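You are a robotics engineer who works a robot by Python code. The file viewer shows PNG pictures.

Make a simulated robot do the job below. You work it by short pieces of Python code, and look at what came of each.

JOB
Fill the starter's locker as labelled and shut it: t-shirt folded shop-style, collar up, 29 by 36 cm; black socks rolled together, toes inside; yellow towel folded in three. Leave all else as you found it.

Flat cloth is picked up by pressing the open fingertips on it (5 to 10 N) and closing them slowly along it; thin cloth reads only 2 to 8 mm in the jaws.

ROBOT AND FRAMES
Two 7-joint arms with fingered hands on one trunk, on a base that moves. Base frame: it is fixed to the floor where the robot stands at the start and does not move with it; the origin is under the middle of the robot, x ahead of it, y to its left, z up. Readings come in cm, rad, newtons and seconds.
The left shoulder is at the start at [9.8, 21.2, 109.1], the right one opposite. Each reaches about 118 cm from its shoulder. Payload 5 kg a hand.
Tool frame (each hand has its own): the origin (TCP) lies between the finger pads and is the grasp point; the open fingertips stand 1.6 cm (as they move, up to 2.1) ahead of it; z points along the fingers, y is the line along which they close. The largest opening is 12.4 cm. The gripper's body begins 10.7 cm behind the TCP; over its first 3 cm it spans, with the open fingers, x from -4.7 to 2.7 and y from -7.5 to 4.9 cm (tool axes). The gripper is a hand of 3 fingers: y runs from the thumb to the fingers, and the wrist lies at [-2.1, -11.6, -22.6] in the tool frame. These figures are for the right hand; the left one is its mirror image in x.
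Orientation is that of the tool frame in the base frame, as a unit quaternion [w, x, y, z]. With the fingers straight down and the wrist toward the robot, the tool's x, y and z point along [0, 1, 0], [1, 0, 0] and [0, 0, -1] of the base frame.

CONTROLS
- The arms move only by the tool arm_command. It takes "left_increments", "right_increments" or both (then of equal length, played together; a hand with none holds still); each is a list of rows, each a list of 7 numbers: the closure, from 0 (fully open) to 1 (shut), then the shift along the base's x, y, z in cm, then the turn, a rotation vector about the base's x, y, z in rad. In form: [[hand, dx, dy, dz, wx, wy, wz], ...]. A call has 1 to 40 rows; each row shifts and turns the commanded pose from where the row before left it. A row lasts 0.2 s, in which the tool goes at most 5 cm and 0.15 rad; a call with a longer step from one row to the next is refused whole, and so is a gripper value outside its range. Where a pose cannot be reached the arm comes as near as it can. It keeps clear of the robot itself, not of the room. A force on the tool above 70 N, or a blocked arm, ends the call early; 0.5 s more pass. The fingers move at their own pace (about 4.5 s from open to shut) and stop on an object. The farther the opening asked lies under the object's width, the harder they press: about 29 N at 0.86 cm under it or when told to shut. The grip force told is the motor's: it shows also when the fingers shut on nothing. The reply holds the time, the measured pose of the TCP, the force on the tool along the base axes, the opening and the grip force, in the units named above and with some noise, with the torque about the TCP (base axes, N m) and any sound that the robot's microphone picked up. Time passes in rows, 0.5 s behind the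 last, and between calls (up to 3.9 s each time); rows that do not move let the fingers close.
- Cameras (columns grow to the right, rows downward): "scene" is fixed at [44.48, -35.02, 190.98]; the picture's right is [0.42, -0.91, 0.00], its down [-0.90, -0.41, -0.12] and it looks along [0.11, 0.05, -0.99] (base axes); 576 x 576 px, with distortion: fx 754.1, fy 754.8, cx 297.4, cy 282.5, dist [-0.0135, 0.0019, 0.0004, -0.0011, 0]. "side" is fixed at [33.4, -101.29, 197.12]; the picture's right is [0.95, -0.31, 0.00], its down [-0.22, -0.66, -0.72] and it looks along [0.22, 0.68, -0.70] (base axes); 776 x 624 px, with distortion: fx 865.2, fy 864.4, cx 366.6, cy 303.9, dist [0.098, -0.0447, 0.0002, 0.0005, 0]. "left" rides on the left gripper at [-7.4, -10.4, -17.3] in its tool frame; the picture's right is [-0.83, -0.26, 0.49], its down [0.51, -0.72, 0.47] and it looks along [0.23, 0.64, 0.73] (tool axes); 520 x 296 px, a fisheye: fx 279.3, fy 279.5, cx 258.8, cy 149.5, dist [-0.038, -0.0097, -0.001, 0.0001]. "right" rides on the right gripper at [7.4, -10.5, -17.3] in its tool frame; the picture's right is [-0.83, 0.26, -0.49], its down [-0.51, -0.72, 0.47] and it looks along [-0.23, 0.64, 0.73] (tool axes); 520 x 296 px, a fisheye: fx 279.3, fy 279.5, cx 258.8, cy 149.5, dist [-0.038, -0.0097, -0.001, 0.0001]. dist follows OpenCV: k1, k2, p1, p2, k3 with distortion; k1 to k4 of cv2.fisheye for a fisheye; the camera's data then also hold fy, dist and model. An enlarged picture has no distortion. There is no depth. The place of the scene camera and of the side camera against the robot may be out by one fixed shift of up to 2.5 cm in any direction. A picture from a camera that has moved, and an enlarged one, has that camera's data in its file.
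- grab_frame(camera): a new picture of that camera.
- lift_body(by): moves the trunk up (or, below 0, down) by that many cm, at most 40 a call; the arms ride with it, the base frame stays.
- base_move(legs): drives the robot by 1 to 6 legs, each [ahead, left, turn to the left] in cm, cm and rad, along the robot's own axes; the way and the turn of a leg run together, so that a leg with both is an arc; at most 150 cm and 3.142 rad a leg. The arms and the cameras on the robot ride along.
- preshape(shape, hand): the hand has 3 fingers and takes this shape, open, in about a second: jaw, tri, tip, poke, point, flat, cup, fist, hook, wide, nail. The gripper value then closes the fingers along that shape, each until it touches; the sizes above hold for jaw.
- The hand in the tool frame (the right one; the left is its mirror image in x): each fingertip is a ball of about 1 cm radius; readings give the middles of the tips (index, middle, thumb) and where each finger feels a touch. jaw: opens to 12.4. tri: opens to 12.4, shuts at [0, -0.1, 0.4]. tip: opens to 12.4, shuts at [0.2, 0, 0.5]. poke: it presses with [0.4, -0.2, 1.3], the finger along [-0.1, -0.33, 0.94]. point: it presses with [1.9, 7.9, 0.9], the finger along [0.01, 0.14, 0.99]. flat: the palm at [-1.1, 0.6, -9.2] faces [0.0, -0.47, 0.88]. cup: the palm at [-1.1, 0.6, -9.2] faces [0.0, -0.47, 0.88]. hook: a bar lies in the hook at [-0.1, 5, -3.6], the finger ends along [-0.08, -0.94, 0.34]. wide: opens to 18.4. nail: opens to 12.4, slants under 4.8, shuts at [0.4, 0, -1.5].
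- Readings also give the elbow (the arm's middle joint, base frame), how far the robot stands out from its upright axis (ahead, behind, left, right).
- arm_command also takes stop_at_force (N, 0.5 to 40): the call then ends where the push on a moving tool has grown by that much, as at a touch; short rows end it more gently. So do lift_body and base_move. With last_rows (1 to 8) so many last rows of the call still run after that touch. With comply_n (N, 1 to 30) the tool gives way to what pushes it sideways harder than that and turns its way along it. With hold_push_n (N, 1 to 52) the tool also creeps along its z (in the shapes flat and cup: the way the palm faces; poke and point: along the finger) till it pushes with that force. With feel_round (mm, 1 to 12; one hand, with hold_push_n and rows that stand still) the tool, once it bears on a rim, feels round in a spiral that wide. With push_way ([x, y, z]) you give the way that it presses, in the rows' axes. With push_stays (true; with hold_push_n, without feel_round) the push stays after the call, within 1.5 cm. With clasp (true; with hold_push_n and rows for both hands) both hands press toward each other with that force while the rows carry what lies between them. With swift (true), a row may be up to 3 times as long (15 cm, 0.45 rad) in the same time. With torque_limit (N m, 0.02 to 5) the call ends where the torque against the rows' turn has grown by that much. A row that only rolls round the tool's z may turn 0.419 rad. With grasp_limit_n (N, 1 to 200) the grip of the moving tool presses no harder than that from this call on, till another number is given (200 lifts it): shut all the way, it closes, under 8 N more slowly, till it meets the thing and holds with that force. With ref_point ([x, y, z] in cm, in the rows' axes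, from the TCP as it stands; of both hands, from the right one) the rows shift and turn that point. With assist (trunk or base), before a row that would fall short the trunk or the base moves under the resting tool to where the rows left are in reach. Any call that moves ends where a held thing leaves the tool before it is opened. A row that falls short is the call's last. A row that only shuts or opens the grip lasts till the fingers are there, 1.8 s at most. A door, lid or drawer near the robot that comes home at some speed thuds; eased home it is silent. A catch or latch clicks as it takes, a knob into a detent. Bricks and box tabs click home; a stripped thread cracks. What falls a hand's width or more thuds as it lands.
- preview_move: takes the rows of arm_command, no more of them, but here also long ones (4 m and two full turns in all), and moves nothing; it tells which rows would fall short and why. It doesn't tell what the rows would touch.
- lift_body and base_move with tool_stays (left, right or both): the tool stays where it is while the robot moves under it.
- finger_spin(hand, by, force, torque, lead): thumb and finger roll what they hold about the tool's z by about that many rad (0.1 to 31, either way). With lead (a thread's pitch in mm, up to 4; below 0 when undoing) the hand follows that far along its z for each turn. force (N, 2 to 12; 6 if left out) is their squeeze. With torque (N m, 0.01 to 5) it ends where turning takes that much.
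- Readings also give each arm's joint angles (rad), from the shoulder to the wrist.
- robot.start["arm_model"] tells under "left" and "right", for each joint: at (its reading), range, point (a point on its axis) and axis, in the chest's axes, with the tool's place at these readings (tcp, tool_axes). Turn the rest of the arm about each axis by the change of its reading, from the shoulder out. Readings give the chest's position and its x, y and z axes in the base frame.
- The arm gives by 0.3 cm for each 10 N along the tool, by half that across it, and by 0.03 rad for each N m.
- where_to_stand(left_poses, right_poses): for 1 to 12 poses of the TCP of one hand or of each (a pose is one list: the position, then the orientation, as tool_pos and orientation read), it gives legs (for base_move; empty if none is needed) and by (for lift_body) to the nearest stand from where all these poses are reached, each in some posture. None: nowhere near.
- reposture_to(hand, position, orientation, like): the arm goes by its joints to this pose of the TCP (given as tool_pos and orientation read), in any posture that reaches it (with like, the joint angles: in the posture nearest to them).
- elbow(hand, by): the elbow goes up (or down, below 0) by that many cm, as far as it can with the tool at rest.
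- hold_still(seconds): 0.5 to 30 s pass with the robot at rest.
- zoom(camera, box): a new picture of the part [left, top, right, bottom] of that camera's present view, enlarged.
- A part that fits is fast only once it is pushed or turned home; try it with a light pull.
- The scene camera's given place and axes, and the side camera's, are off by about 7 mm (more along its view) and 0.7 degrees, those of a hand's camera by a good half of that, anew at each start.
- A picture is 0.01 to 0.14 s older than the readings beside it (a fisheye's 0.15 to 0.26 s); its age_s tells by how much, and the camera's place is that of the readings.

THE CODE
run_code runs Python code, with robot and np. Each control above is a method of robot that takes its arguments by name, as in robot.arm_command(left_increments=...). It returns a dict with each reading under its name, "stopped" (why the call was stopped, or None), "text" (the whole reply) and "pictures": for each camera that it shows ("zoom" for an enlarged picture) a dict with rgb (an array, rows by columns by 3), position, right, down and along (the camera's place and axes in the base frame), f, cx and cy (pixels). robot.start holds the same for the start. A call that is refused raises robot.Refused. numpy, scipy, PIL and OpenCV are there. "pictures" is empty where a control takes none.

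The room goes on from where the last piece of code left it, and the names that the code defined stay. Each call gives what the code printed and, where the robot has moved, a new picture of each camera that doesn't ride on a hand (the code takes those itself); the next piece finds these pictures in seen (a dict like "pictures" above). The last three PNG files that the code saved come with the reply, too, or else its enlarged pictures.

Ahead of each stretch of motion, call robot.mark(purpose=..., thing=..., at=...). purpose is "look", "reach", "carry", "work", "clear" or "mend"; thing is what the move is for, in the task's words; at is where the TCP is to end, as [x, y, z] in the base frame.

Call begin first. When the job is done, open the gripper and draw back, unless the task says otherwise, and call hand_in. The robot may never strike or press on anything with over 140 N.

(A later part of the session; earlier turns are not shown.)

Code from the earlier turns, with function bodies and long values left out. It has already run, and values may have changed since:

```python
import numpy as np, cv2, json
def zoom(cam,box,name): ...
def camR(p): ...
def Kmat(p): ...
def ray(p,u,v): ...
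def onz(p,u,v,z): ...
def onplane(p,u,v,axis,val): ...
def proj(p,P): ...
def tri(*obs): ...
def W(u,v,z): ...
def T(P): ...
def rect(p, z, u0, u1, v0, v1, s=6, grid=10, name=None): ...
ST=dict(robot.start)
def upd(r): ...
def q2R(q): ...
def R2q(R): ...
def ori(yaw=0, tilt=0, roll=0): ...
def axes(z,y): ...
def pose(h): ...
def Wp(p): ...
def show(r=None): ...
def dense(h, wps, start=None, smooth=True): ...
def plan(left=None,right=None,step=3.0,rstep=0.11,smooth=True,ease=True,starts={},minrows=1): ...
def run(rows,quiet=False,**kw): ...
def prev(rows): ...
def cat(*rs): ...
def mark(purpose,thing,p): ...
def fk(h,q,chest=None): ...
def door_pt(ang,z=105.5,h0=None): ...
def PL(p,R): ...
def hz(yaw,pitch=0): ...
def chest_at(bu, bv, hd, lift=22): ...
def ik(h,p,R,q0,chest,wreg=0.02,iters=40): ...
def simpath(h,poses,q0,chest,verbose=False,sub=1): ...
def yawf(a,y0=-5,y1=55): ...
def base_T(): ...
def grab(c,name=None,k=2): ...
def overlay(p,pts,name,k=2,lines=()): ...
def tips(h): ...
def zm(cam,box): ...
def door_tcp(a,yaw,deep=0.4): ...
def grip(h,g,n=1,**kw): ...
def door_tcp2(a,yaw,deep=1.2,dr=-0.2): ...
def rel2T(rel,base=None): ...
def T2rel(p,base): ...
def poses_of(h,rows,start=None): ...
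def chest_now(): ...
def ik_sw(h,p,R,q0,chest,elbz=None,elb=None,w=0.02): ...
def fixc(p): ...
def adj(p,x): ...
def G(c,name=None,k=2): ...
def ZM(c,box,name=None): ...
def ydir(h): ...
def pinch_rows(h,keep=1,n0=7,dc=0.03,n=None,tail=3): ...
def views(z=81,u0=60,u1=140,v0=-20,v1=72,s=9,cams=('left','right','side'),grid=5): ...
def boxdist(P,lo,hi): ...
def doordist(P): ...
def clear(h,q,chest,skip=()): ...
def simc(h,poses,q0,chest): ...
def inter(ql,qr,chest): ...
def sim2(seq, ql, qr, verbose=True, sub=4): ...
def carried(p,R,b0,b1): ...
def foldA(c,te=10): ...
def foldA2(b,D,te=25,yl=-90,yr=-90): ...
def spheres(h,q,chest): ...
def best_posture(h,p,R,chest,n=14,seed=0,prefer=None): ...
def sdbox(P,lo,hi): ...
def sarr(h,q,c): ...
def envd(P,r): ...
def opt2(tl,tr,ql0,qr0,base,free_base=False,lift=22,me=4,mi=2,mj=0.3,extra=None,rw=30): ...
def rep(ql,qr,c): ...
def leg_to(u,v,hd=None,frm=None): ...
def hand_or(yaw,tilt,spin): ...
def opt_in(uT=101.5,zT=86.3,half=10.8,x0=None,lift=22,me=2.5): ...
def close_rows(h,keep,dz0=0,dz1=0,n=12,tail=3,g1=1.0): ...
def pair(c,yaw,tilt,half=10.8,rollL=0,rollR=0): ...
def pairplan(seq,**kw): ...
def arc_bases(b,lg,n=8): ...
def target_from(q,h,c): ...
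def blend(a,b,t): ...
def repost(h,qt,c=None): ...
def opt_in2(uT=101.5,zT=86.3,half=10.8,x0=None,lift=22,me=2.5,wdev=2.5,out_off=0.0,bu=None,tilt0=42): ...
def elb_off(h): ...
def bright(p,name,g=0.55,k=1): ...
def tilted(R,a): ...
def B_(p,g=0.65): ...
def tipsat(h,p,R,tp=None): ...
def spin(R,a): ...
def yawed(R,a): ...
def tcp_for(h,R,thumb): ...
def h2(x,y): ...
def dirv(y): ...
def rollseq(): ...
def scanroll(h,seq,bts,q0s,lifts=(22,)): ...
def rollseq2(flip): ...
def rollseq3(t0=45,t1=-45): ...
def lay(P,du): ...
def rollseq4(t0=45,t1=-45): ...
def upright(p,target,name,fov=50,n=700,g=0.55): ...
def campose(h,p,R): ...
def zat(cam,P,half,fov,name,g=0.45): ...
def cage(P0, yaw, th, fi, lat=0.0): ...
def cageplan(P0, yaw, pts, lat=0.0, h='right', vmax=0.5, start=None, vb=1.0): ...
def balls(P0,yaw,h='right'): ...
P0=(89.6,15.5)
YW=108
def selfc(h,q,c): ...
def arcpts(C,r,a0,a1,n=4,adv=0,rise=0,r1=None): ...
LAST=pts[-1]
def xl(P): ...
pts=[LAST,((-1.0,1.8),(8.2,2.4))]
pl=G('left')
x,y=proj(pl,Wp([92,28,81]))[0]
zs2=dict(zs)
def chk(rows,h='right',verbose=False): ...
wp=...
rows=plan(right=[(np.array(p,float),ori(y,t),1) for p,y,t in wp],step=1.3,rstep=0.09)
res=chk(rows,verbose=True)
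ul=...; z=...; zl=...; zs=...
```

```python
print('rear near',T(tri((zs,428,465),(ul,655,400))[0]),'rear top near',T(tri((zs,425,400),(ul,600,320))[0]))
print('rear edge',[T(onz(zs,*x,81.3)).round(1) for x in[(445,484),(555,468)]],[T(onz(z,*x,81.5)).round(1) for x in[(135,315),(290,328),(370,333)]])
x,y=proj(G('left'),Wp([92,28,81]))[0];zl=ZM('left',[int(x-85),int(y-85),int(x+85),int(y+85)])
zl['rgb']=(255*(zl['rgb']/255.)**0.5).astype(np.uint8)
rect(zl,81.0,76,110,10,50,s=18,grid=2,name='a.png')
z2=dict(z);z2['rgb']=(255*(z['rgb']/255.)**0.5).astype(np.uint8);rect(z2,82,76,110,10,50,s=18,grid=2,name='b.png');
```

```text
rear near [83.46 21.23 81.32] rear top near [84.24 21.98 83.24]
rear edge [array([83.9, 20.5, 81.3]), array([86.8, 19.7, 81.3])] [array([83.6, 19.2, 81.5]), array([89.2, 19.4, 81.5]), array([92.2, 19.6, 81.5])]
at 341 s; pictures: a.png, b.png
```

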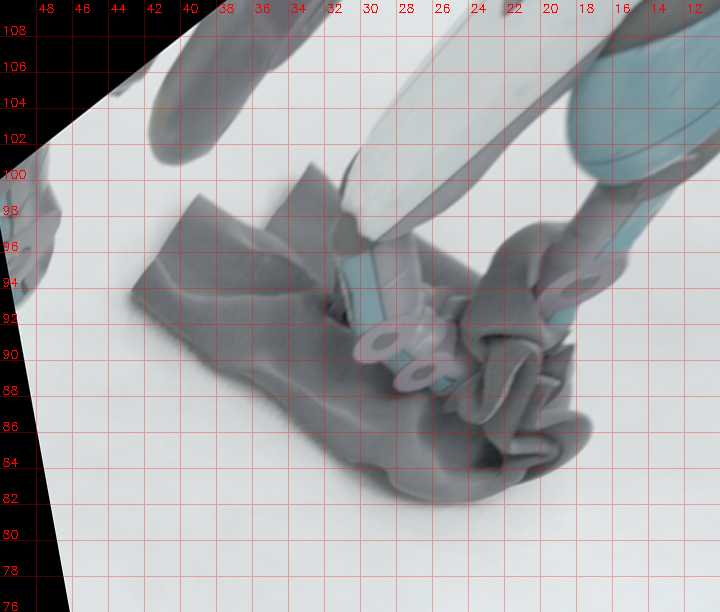

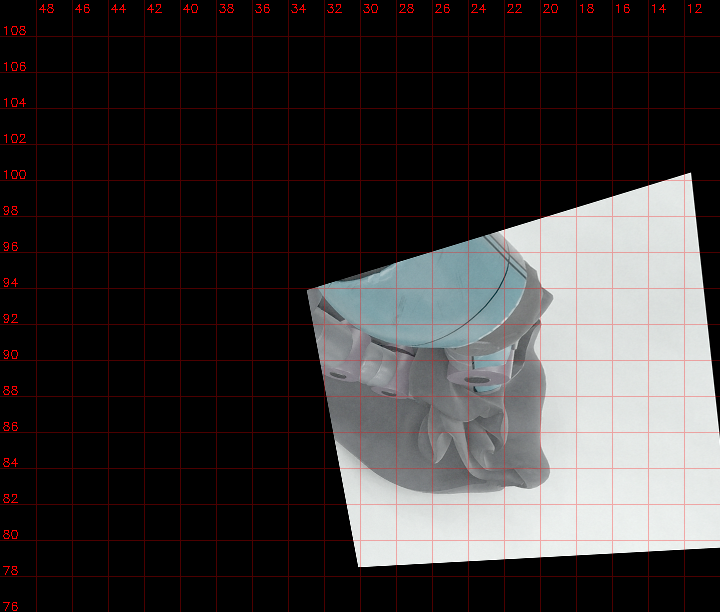

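```python
wp=[((89.0,24.6,85.2),72,-56),((88.5,22,85.4),79,-58),((88.4,21.2,84.0),82,-57)]
rows=plan(right=[(np.array(p,float),ori(y,t),1) for p,y,t in wp],step=0.9,rstep=0.06)
res=chk(rows)
if res['env']>2 and res['inter']>3 and res['selfc']>-0.5:
    mark('work','black socks: roll',wp[-1][0])
    r=run(rows);print(tips('right'))
    z=ZM('right',[150,130,330,296]);bright(z,'c.png',0.45)
    zl,ul=zat('left',(88.5,23,83),50,18,'b.png')
    zs=ZM('side',[320,160,400,240]);bright(zs,'a.png',0.45)
```

```text
9 rows {'err': 0, 'inter': 16.3, 'env': 4.8, 'margin': 0.25, 'selfc': 1.9}
t 343.1 stopped: None | base [11.96, 59.02, 0.178] trunk [-49.9, 6.5]
 left: p [79.95 54.99 97.98] y [ 0.6  -0.71  0.37] z [ 0.24 -0.29 -0.93] F [-0.2 -0.6 -0.3] w 2.23 gf 0.1 elb [ 49. 108. 102.] q [ 0.93  0.76 -0.86  2.26  0.7  -0.91  0.33]
 right: p [88.48 21.16 83.95] y [ 0.07  0.54 -0.84] z [-0.12 -0.83 -0.54] F [ 2.8 -0.3  1.5] w 0.46 gf 28.9 elb [ 66.   7. 130.] q [ 1.92  0.69 -2.14  1.57  1.39 -1.31 -0.47]
[[87.32 21.53 83.  ]
 [90.04 21.31 82.7 ]
 [88.44 20.37 84.71]]
at 343 s; pictures: scene, side, c.png, b.png, a.png
```

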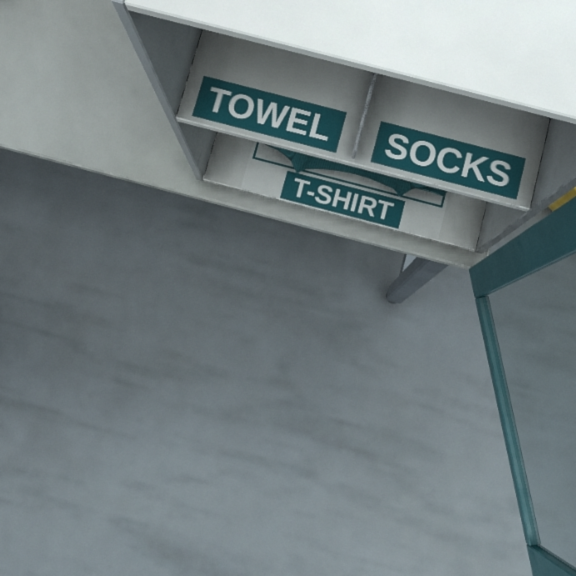

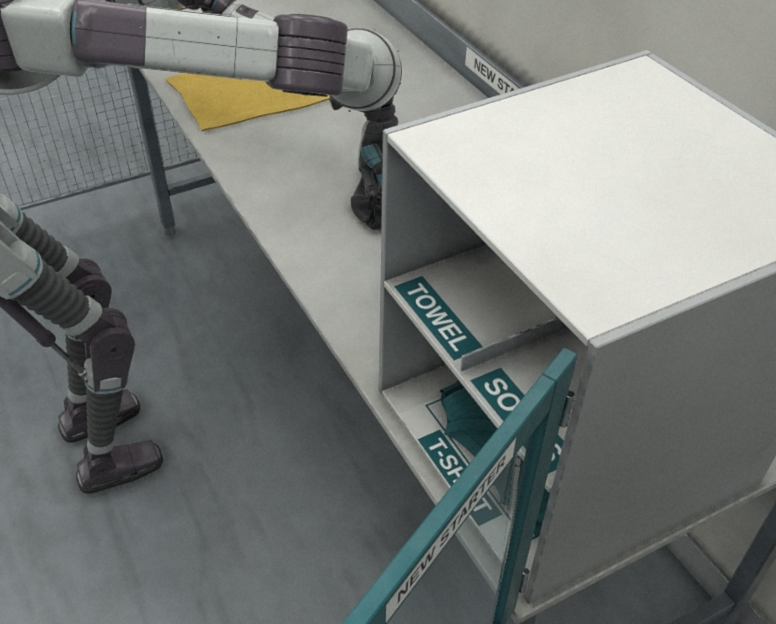

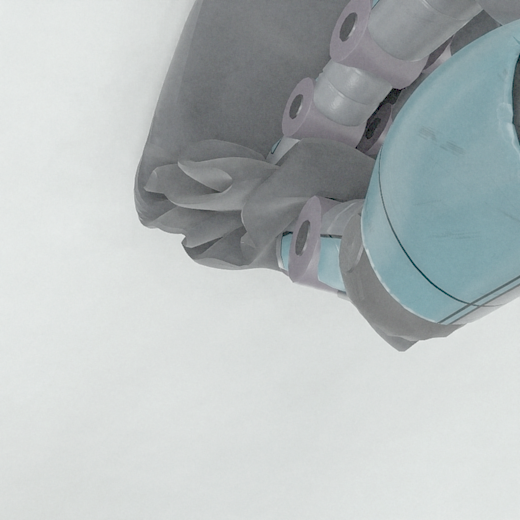

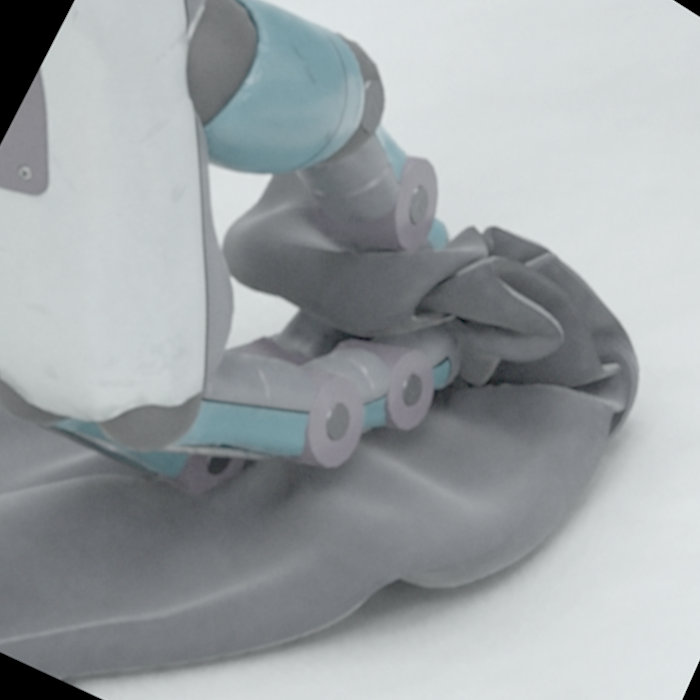

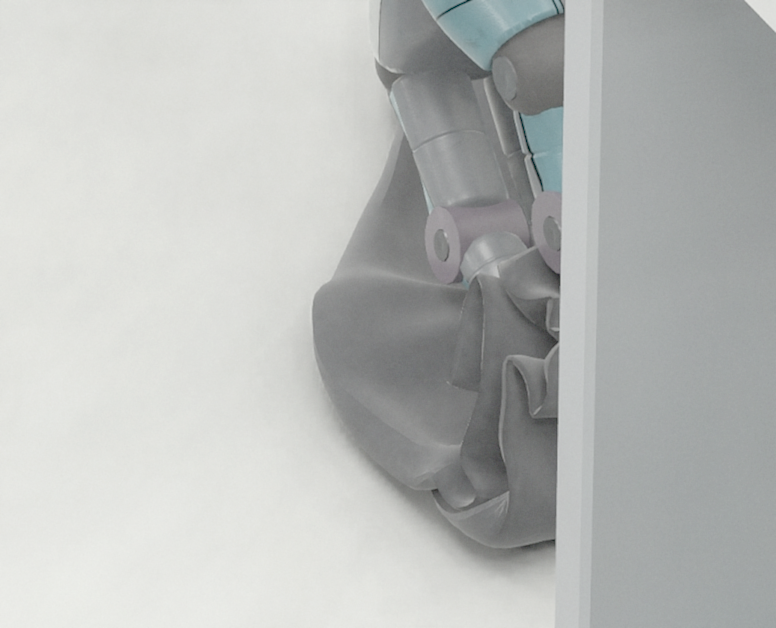

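```python
P0=(88.4,21.2);YW=82;print(balls(P0,YW))
pts=[((-0.92,4.7),(0.22,2.94)),((-1.0,5.3),(0.9,2.75)),((1.6,5.2),(4.2,2.7)),((1.6,4.0),(5.6,2.9)),((1.4,3.3),(5.8,3.2))]
rows=cageplan(P0,YW,pts,lat=0.2,vb=0.7,vmax=0.35)
res=chk(rows)
if res['env']>2 and res['inter']>3 and res['selfc']>-0.5:
    r=run(rows);print(balls(P0,YW));LAST=pts[-1]
    z=ZM('right',[150,130,330,296]);bright(z,'c.png',0.45)
    zl,ul=zat('left',(88.5,23,83),50,18,'b.png')
    zs=ZM('side',[320,160,400,240]);bright(zs,'a.png',0.45)
```

```text
[[ 0.18 -1.12  3.1 ]
 [ 0.33  1.61  2.8 ]
 [-0.82  0.16  4.81]]
17 rows {'err': 0, 'inter': 17.3, 'env': 99, 'margin': 0.25, 'selfc': 2.0}
t 347.7 stopped: None | base [11.96, 59.02, 0.178] trunk [-49.9, 6.5]
 left: p [79.95 54.98 97.98] y [ 0.6  -0.71  0.37] z [ 0.24 -0.29 -0.93] F [-0.3 -0.6 -0.2] w 2.23 gf 0.1 elb [ 49. 108. 102.] q [ 0.93  0.76 -0.86  2.26  0.71 -0.92  0.33]
 right: p [88.82 24.71 83.59] y [ 0.14  0.99 -0.02] z [ 0.   -0.02 -1.  ] F [ 0.7 -0.2  0.9] w 2.22 gf 0.1 elb [ 53.  -5. 124.] q [ 1.67  1.05 -1.76  1.57  2.08 -0.85 -1.23]
[[ 5.68 -0.86  3.21]
 [ 5.66  1.61  3.2 ]
 [ 1.22 -0.06  3.34]]
at 348 s; pictures: scene, side, c.png, b.png, a.png
```

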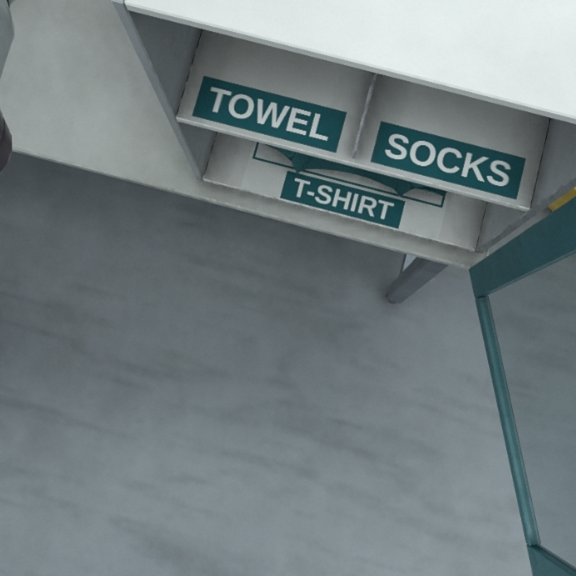

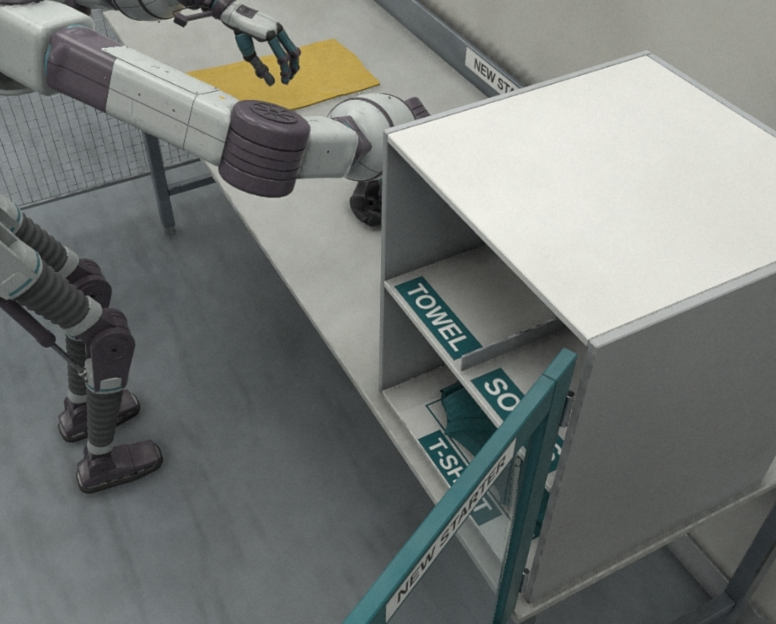

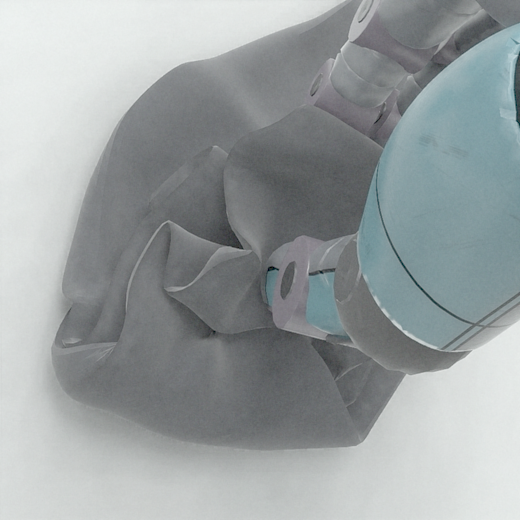

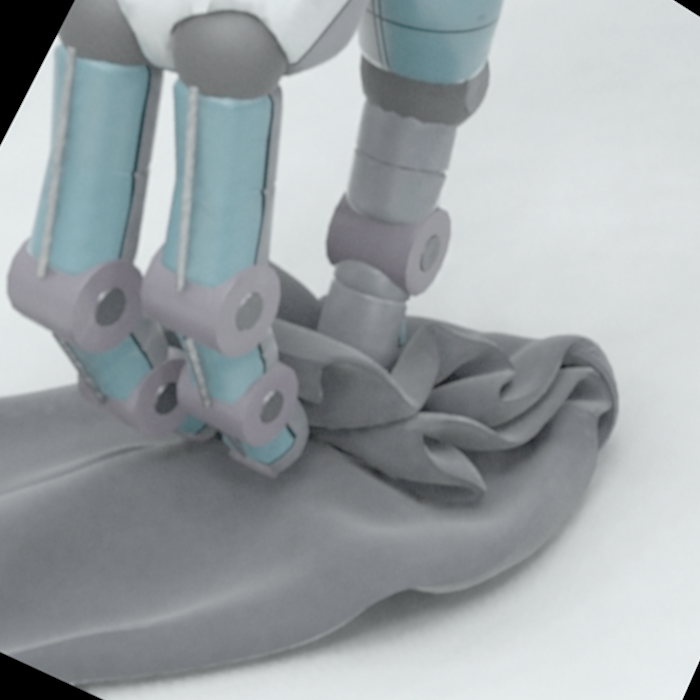

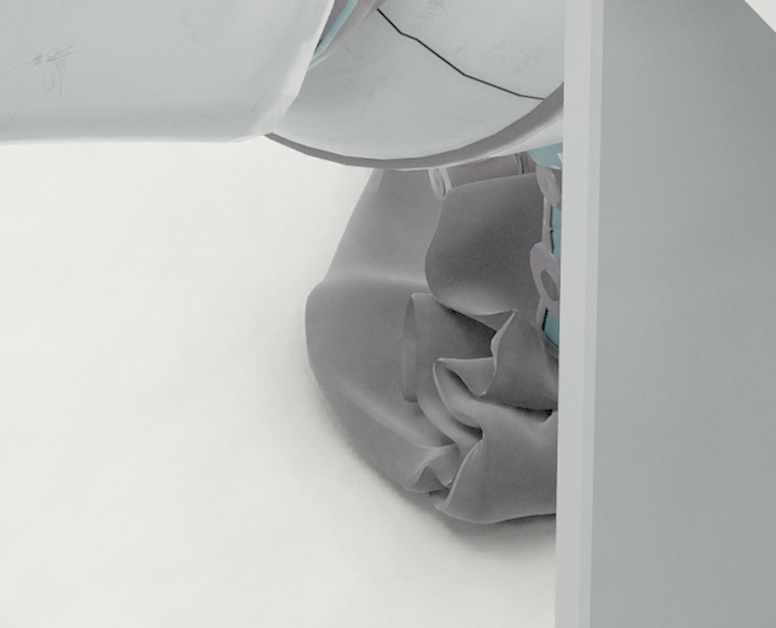

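```python
pts=[LAST,((1.4,3.2),(6.6,4.4)),((1.4,3.2),(5.6,5.9)),((1.4,3.2),(4.6,5.2)),((1.2,3.3),(4.6,3.2)),((0.4,4.9),(4.6,2.9)),((-2.6,4.8),(4.6,2.9)),((-4.4,3.2),(4.6,2.9))]
rows=cageplan(P0,YW,pts,lat=0.2,vb=1.0,vmax=0.5)
res=chk(rows)
if res['env']>2 and res['inter']>3 and res['selfc']>-0.5:
    r=run(rows);print(balls(P0,YW));LAST=pts[-1]
    z=ZM('right',[150,130,330,296]);bright(z,'c.png',0.45)
    zl,ul=zat('left',(88.5,23,83),50,18,'b.png')
    zs=ZM('side',[320,160,400,240]);bright(zs,'a.png',0.45)
```

```text
28 rows {'err': 0, 'inter': 25.9, 'env': 99, 'margin': 0.25, 'selfc': -0.9}
at 348 s; pictures: none, as the robot has not moved
```

```python
pts=[LAST,((1.4,3.3),(6.8,4.4)),((1.3,3.5),(6.0,5.4)),((1.1,3.6),(4.9,5.0)),((1.0,3.6),(4.6,3.2)),((0.2,4.9),(4.6,2.9)),((-2.6,4.8),(4.6,2.9)),((-4.4,3.2),(4.6,2.9))]
rows=cageplan(P0,YW,pts,lat=0.2,vb=1.0,vmax=0.5)
res=chk(rows)
if res['env']>2 and res['inter']>3 and res['selfc']>0:
    r=run(rows);print(balls(P0,YW));LAST=pts[-1]
    z=ZM('right',[150,130,330,296]);bright(z,'c.png',0.45)
    zl,ul=zat('left',(88.5,23,83),50,18,'b.png')
    zs=ZM('side',[320,160,400,240]);bright(zs,'a.png',0.45)
```

```text
25 rows {'err': 0, 'inter': 26.4, 'env': 99, 'margin': 0.25, 'selfc': 0.6}
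t 353.3 stopped: None | base [11.96, 59.02, 0.178] trunk [-49.9, 6.5]
 left: p [79.97 55.05 97.98] y [ 0.6  -0.71  0.37] z [ 0.24 -0.29 -0.93] F [-0.3 -0.6 -0.4] w 2.23 gf 0.1 elb [ 49. 108. 102.] q [ 0.93  0.76 -0.86  2.26  0.7  -0.91  0.33]
 right: p [88.46 21.41 83.28] y [ 0.14  0.99 -0.03] z [-0.01 -0.03 -1.  ] F [0.4 0.1 0.6] w 6.69 gf 0.0 elb [ 52.  -6. 124.] q [ 1.64  1.08 -1.72  1.53  2.09 -0.89 -1.28]
[[ 4.62 -0.84  2.76]
 [ 4.63  1.54  2.78]
 [-4.24  0.05  3.23]]
at 353 s; pictures: scene, side, c.png, b.png, a.png
```

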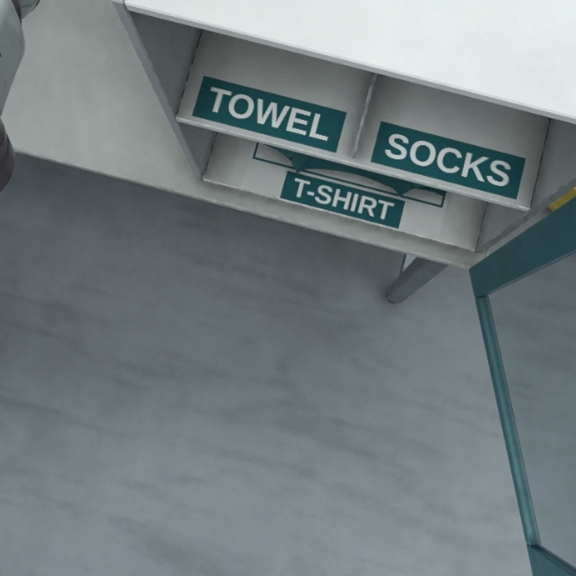

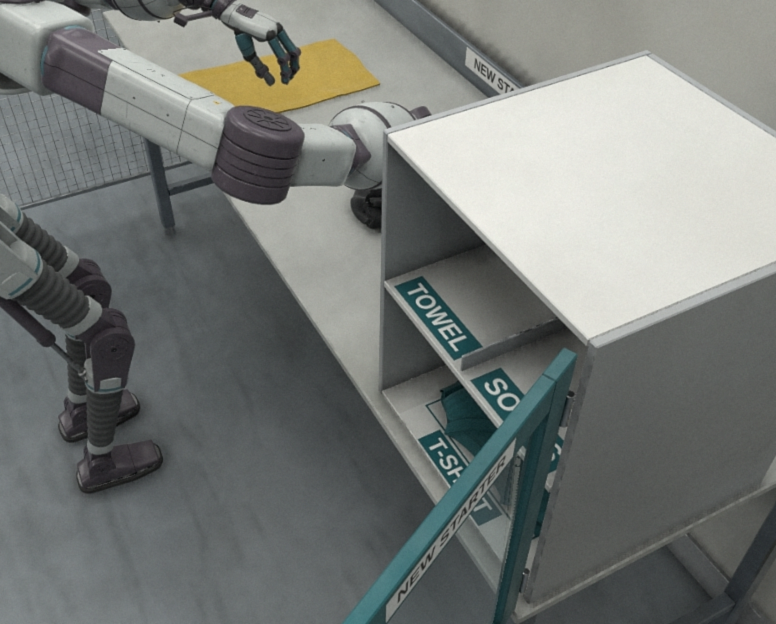

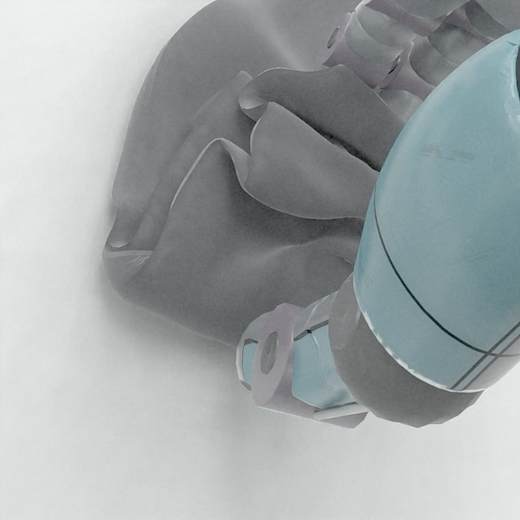

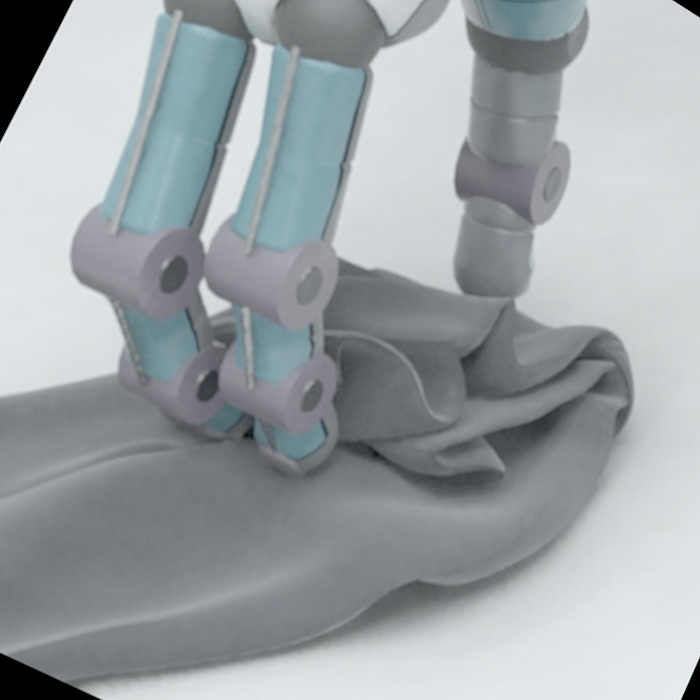

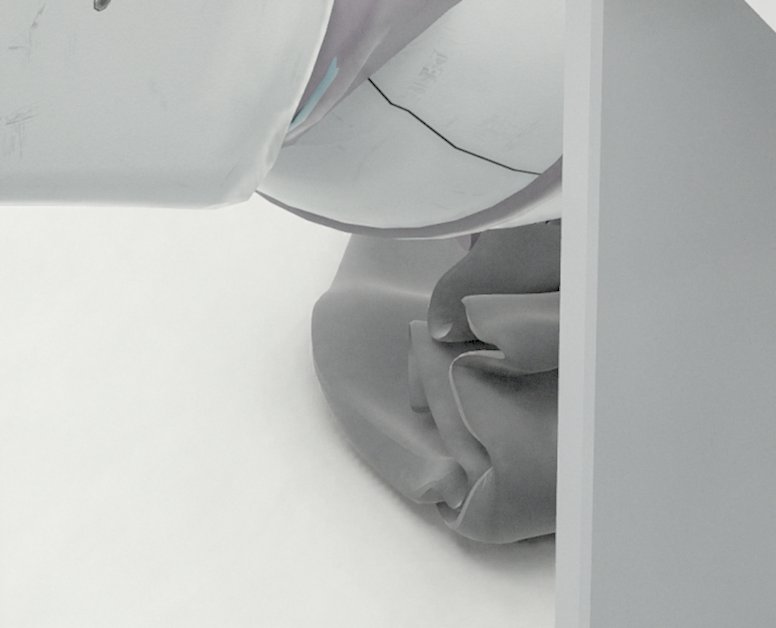

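```python
print([xl(T(onz(z,*x,81.0))) for x in[(112,292),(200,335),(236,345)]],xl(T(onz(zs,500,543,80.8))))
TH_=(-5.0,1.25)
pts=[LAST,((-5.1,2.3),(4.6,2.7)),(TH_,(4.6,2.5)),(TH_,(2.0,2.5)),(TH_,(0.3,2.6))]
rows=cageplan(P0,YW,pts,lat=0.2,vb=0.8,vmax=0.45)
res=chk(rows)
if res['env']>2 and res['inter']>3 and res['selfc']>0:
    r=run(rows);print(balls(P0,YW));LAST=pts[-1]
    z=ZM('right',[150,130,330,296]);bright(z,'c.png',0.45)
    zl,ul=zat('left',(88.5,21,83),50,18,'b.png')
    zs=ZM('side',[320,160,400,240]);bright(zs,'a.png',0.45)
```

```text
[array([-4.1, -4.6,  1.1]), array([-4.1, -1.7,  1.1]), array([-3.9, -0.6,  1.1])] [-3.6 -3.7  0.9]
14 rows {'err': 0, 'inter': 32.2, 'env': 99, 'margin': 0.25, 'selfc': 1.0}
t 356.7 stopped: None | base [11.96, 59.02, 0.178] trunk [-49.9, 6.5]
 left: p [79.97 55.03 97.99] y [ 0.6  -0.71  0.37] z [ 0.24 -0.29 -0.93] F [-0.1 -0.6 -0.3] w 2.23 gf 0.1 elb [ 49. 108. 102.] q [ 0.93  0.76 -0.86  2.26  0.7  -0.92  0.33]
 right: p [88.09 18.74 82.26] y [0.14 0.96 0.25] z [ 0.03  0.24 -0.97] F [0.3 0.5 0.6] w 2.34 gf 4.1 elb [ 49.  -6. 120.] q [ 1.45  1.12 -1.56  1.39  2.46 -0.97 -1.68]
[[-0.62 -0.91  2.35]
 [-0.32  1.52  2.49]
 [-3.97 -0.01  1.76]]
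at 357 s; pictures: scene, side, c.png, b.png, a.png
```

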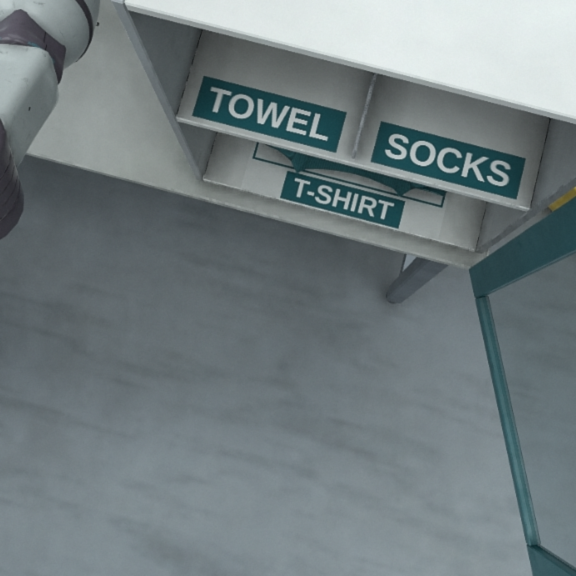

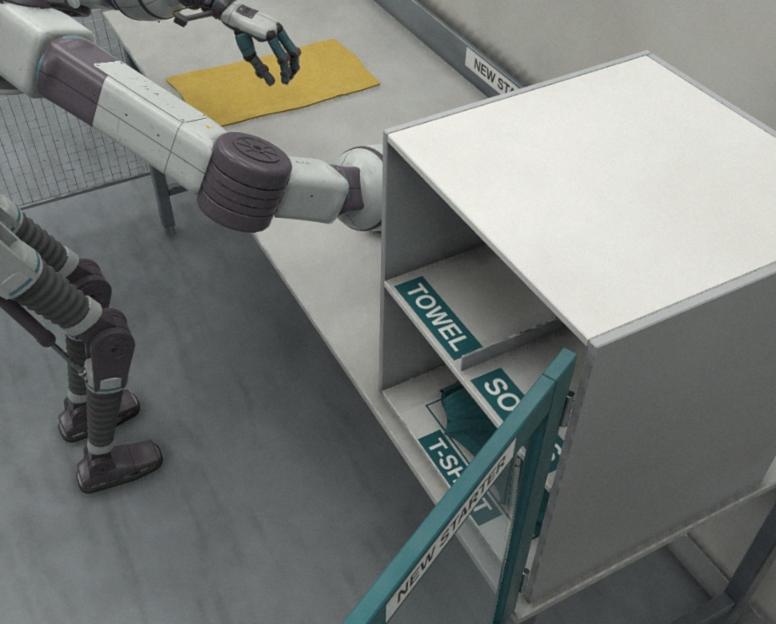

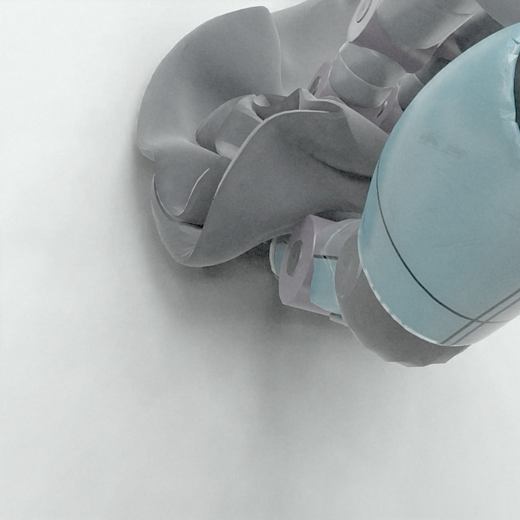

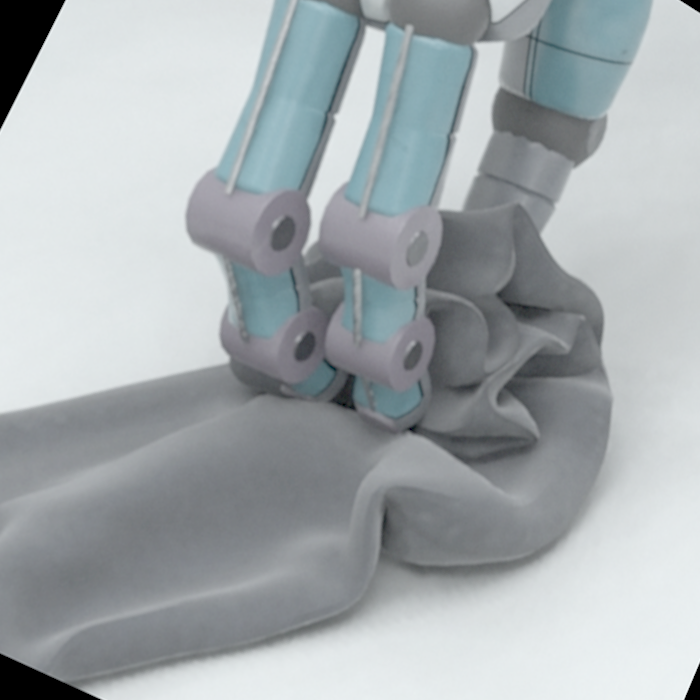

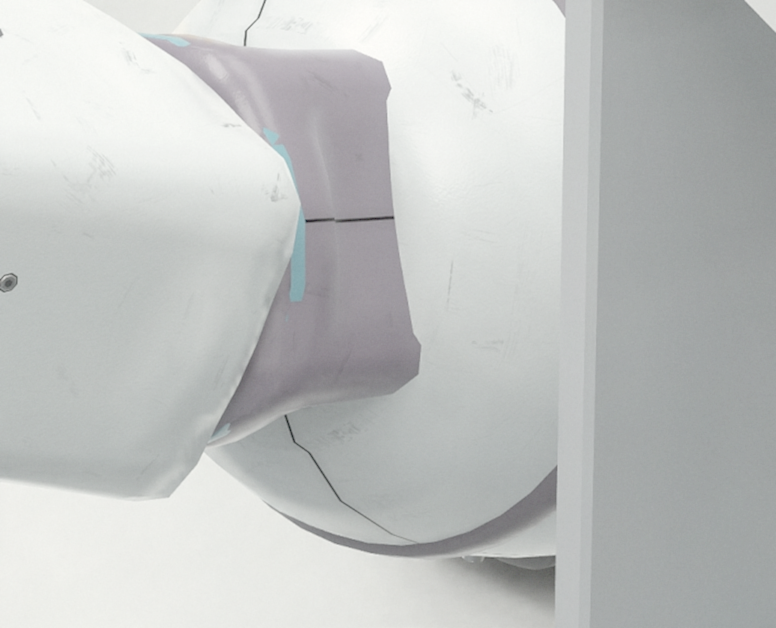

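```python
r=run({'right_increments':[[0.8,0,0,0.1,0,0,0],[0.88,0,0,0,0,0,0],[1,0,0,0,0,0,0]]},grasp_limit_n=14);print(balls(P0,YW))
z=ZM('right',[150,130,330,296]);bright(z,'c.png',0.45)
zl,ul=zat('left',(88.5,21,83),50,18,'b.png')
x,y=proj(G('left'),Wp([92,28,81]))[0];zl=ZM('left',[int(x-85),int(y-85),int(x+85),int(y+85)])
zl['rgb']=(255*(zl['rgb']/255.)**0.5).astype(np.uint8)
rect(zl,81.0,76,110,10,50,s=18,grid=2,name='a.png');
```

```text
t 358.1 stopped: None | base [11.96, 59.02, 0.178] trunk [-49.9, 6.5]
 left: p [79.95 55.02 98.  ] y [ 0.6  -0.71  0.37] z [ 0.24 -0.29 -0.93] F [-0.2 -0.7 -0.2] w 2.23 gf 0.2 elb [ 49. 108. 102.] q [ 0.93  0.76 -0.86  2.26  0.7  -0.92  0.33]
 right: p [88.09 18.73 82.37] y [0.14 0.96 0.25] z [ 0.03  0.24 -0.97] F [0.1 0.6 0.8] w 1.65 gf 14.6 elb [ 49.  -6. 120.] q [ 1.45  1.12 -1.56  1.39  2.46 -0.97 -1.68]
[[-0.87 -0.75  2.51]
 [-0.63  1.64  2.5 ]
 [-3.74  0.06  1.91]]
at 358 s; pictures: scene, side, c.png, b.png, a.png
```

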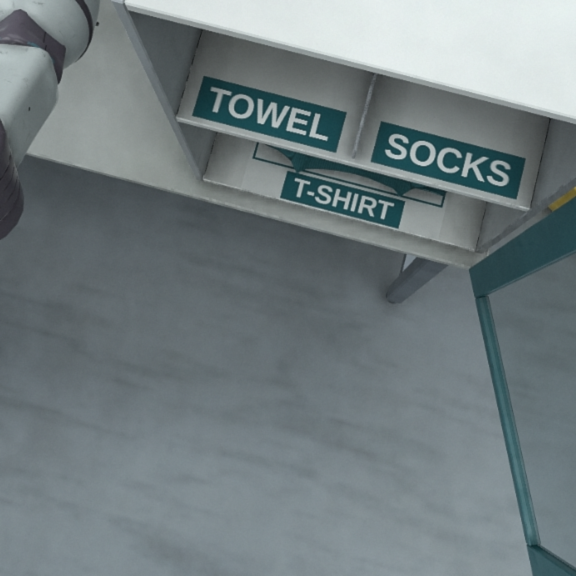

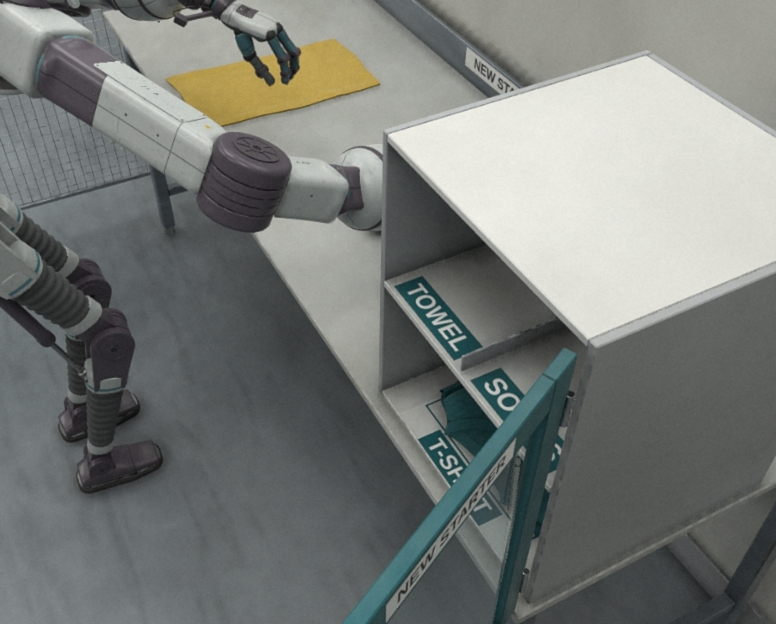

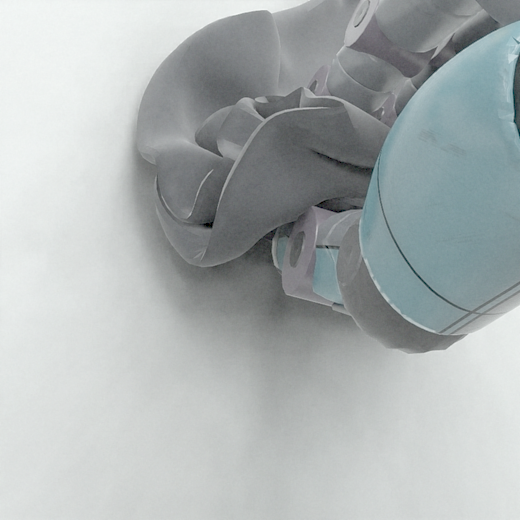

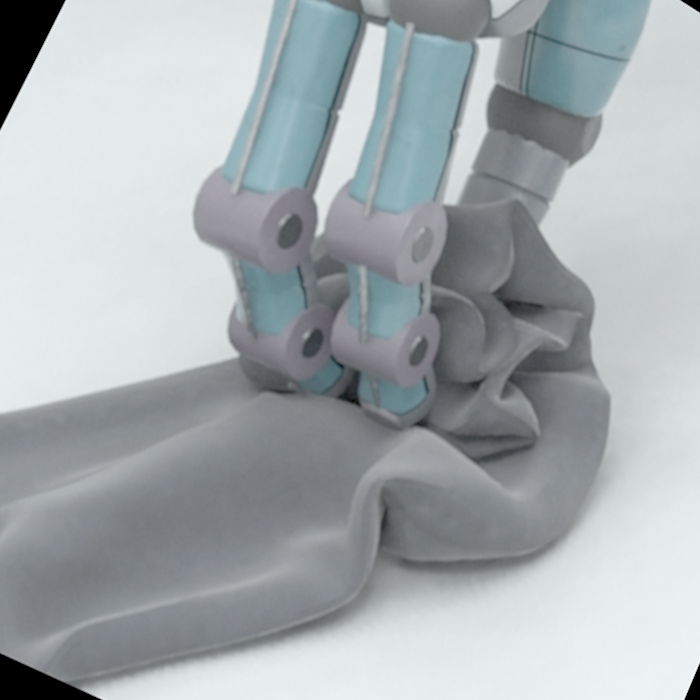

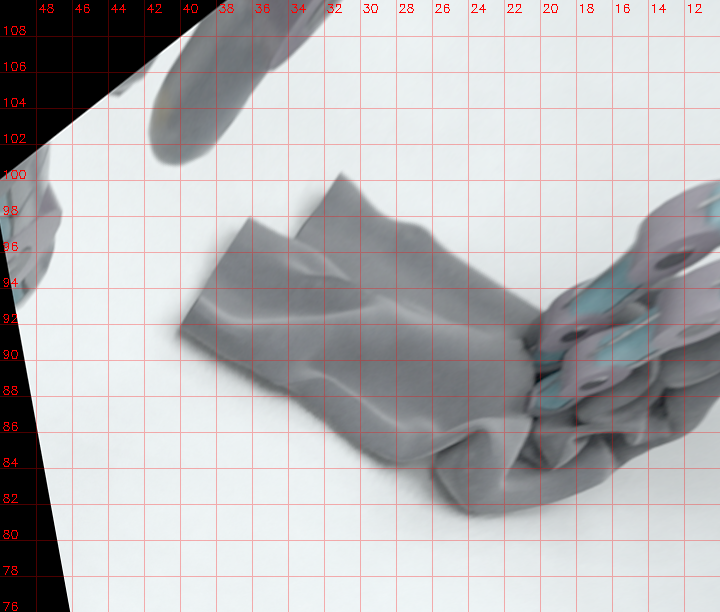

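```python
wp=[((88.3,19.2,84.6),80,0),((88.8,20.6,86.2),75,-25),((89.6,22.4,85.8),69,-47),((90.0,23.1,84.5),66,-58)]
rows=plan(right=[(np.array(p,float),ori(y,t),1) for p,y,t in wp],step=1.2,rstep=0.1)
res=chk(rows)
if res['env']>2 and res['inter']>3 and res['selfc']>0:
    mark('work','black socks: roll',wp[-1][0])
    r=run(rows);print(tips('right'))
    z=ZM('right',[150,130,330,296]);bright(z,'c.png',0.45)
    zl,ul=zat('left',(90,24,83),50,18,'b.png')
    zs=ZM('side',[320,160,400,240]);bright(zs,'a.png',0.45)
```

```text
15 rows {'err': 0, 'inter': 18.3, 'env': 99, 'margin': 0.25, 'selfc': 1.5}
t 361.6 stopped: None | base [11.96, 59.02, 0.178] trunk [-49.9, 6.5]
 left: p [79.95 55.   98.02] y [ 0.6  -0.71  0.37] z [ 0.24 -0.29 -0.93] F [-0.5 -0.6 -0.4] w 2.23 gf 0.1 elb [ 49. 108. 102.] q [ 0.93  0.76 -0.86  2.26  0.7  -0.91  0.33]
 right: p [90.01 23.06 84.53] y [ 0.22  0.49 -0.85] z [-0.35 -0.77 -0.53] F [ 2.4 -0.  -0.1] w 1.24 gf 13.4 elb [ 67.   9. 128.] q [ 1.87  0.64 -2.05  1.42  1.49 -1.4  -0.32]
[[89.34 23.81 83.14]
 [91.65 22.84 83.02]
 [89.65 22.23 85.47]]
at 362 s; pictures: scene, side, c.png, b.png, a.png
```

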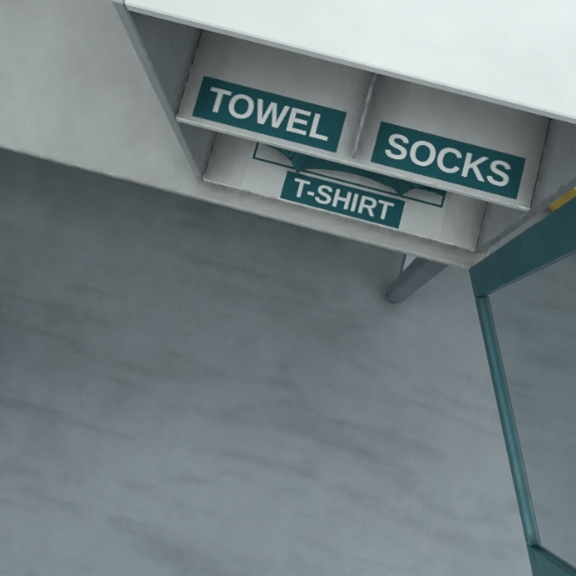

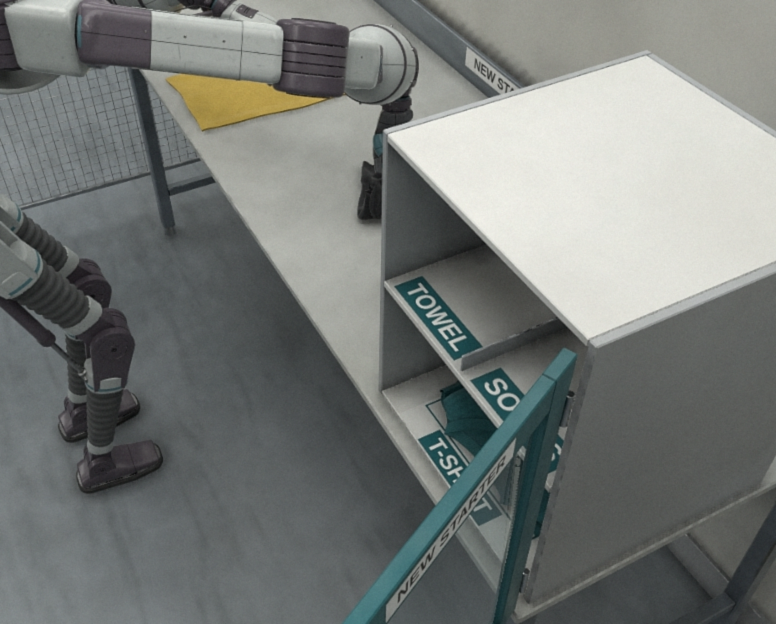

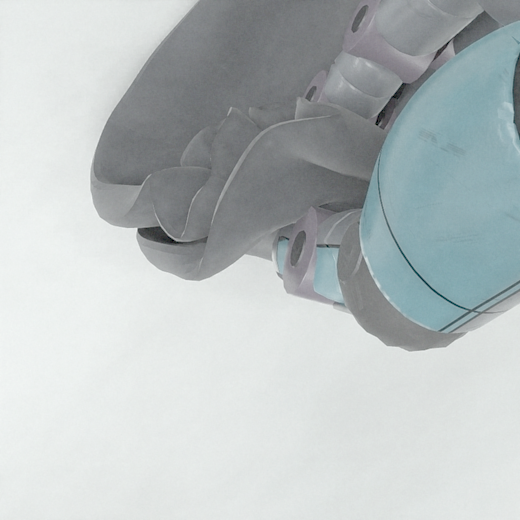

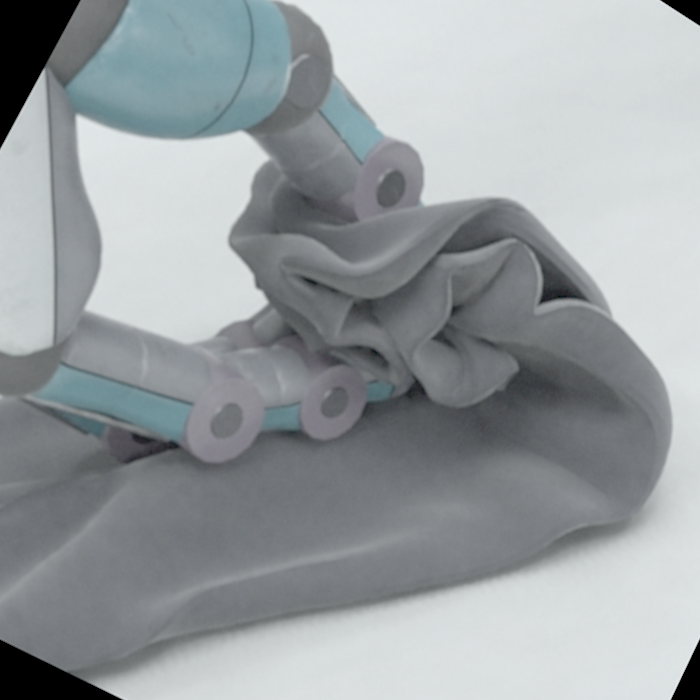

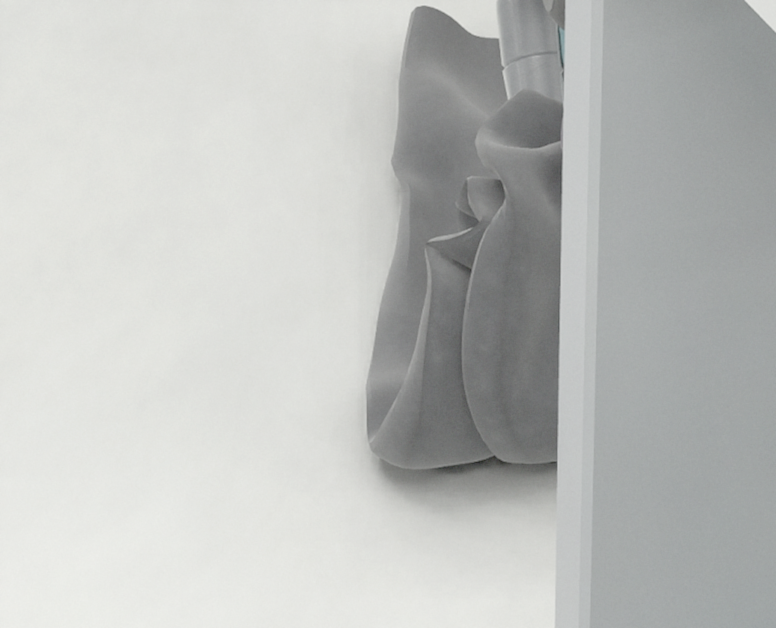

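```python
P0=(90.0,23.06);YW=66;print(balls(P0,YW))
pts=[((-0.9,5.3),(0.22,3.5)),((-1.1,6.0),(1.0,2.9)),((1.2,5.9),(4.4,2.7)),((1.5,4.7),(5.9,2.9)),((1.5,4.1),(6.0,3.1))]
rows=cageplan(P0,YW,pts,lat=0.2,vb=0.7,vmax=0.4)
res=chk(rows)
if res['env']>2 and res['inter']>3 and res['selfc']>0:
    r=run(rows);print(balls(P0,YW));LAST=pts[-1]
    z=ZM('right',[150,130,330,296]);bright(z,'c.png',0.45)
    zl,ul=zat('left',(90.5,26,83),55,20,'b.png')
    zs=ZM('side',[320,150,400,230]);bright(zs,'a.png',0.45)
```

```text
[[ 0.41 -0.91  3.24]
 [ 0.47  1.6   3.12]
 [-0.9   0.02  5.57]]
16 rows {'err': 0, 'inter': 18.4, 'env': 99, 'margin': 0.25, 'selfc': 2.7}
t 365.4 stopped: None | base [11.96, 59.02, 0.178] trunk [-49.9, 6.5]
 left: p [79.95 55.02 97.99] y [ 0.6  -0.71  0.37] z [ 0.24 -0.29 -0.93] F [-0.5 -0.3 -0.3] w 2.23 gf 0.1 elb [ 49. 108. 102.] q [ 0.93  0.76 -0.86  2.26  0.7  -0.91  0.33]
 right: p [91.57 26.53 83.89] y [ 0.39  0.89 -0.22] z [-0.09 -0.2  -0.98] F [1.  0.3 0.2] w 2.48 gf 0.1 elb [ 57.  -2. 125.] q [ 1.74  0.97 -1.8   1.59  1.72 -0.83 -0.64]
[[ 5.96 -0.91  3.09]
 [ 5.87  1.64  2.94]
 [ 1.36 -0.04  4.18]]
at 366 s; pictures: scene, side, c.png, b.png, a.png
```

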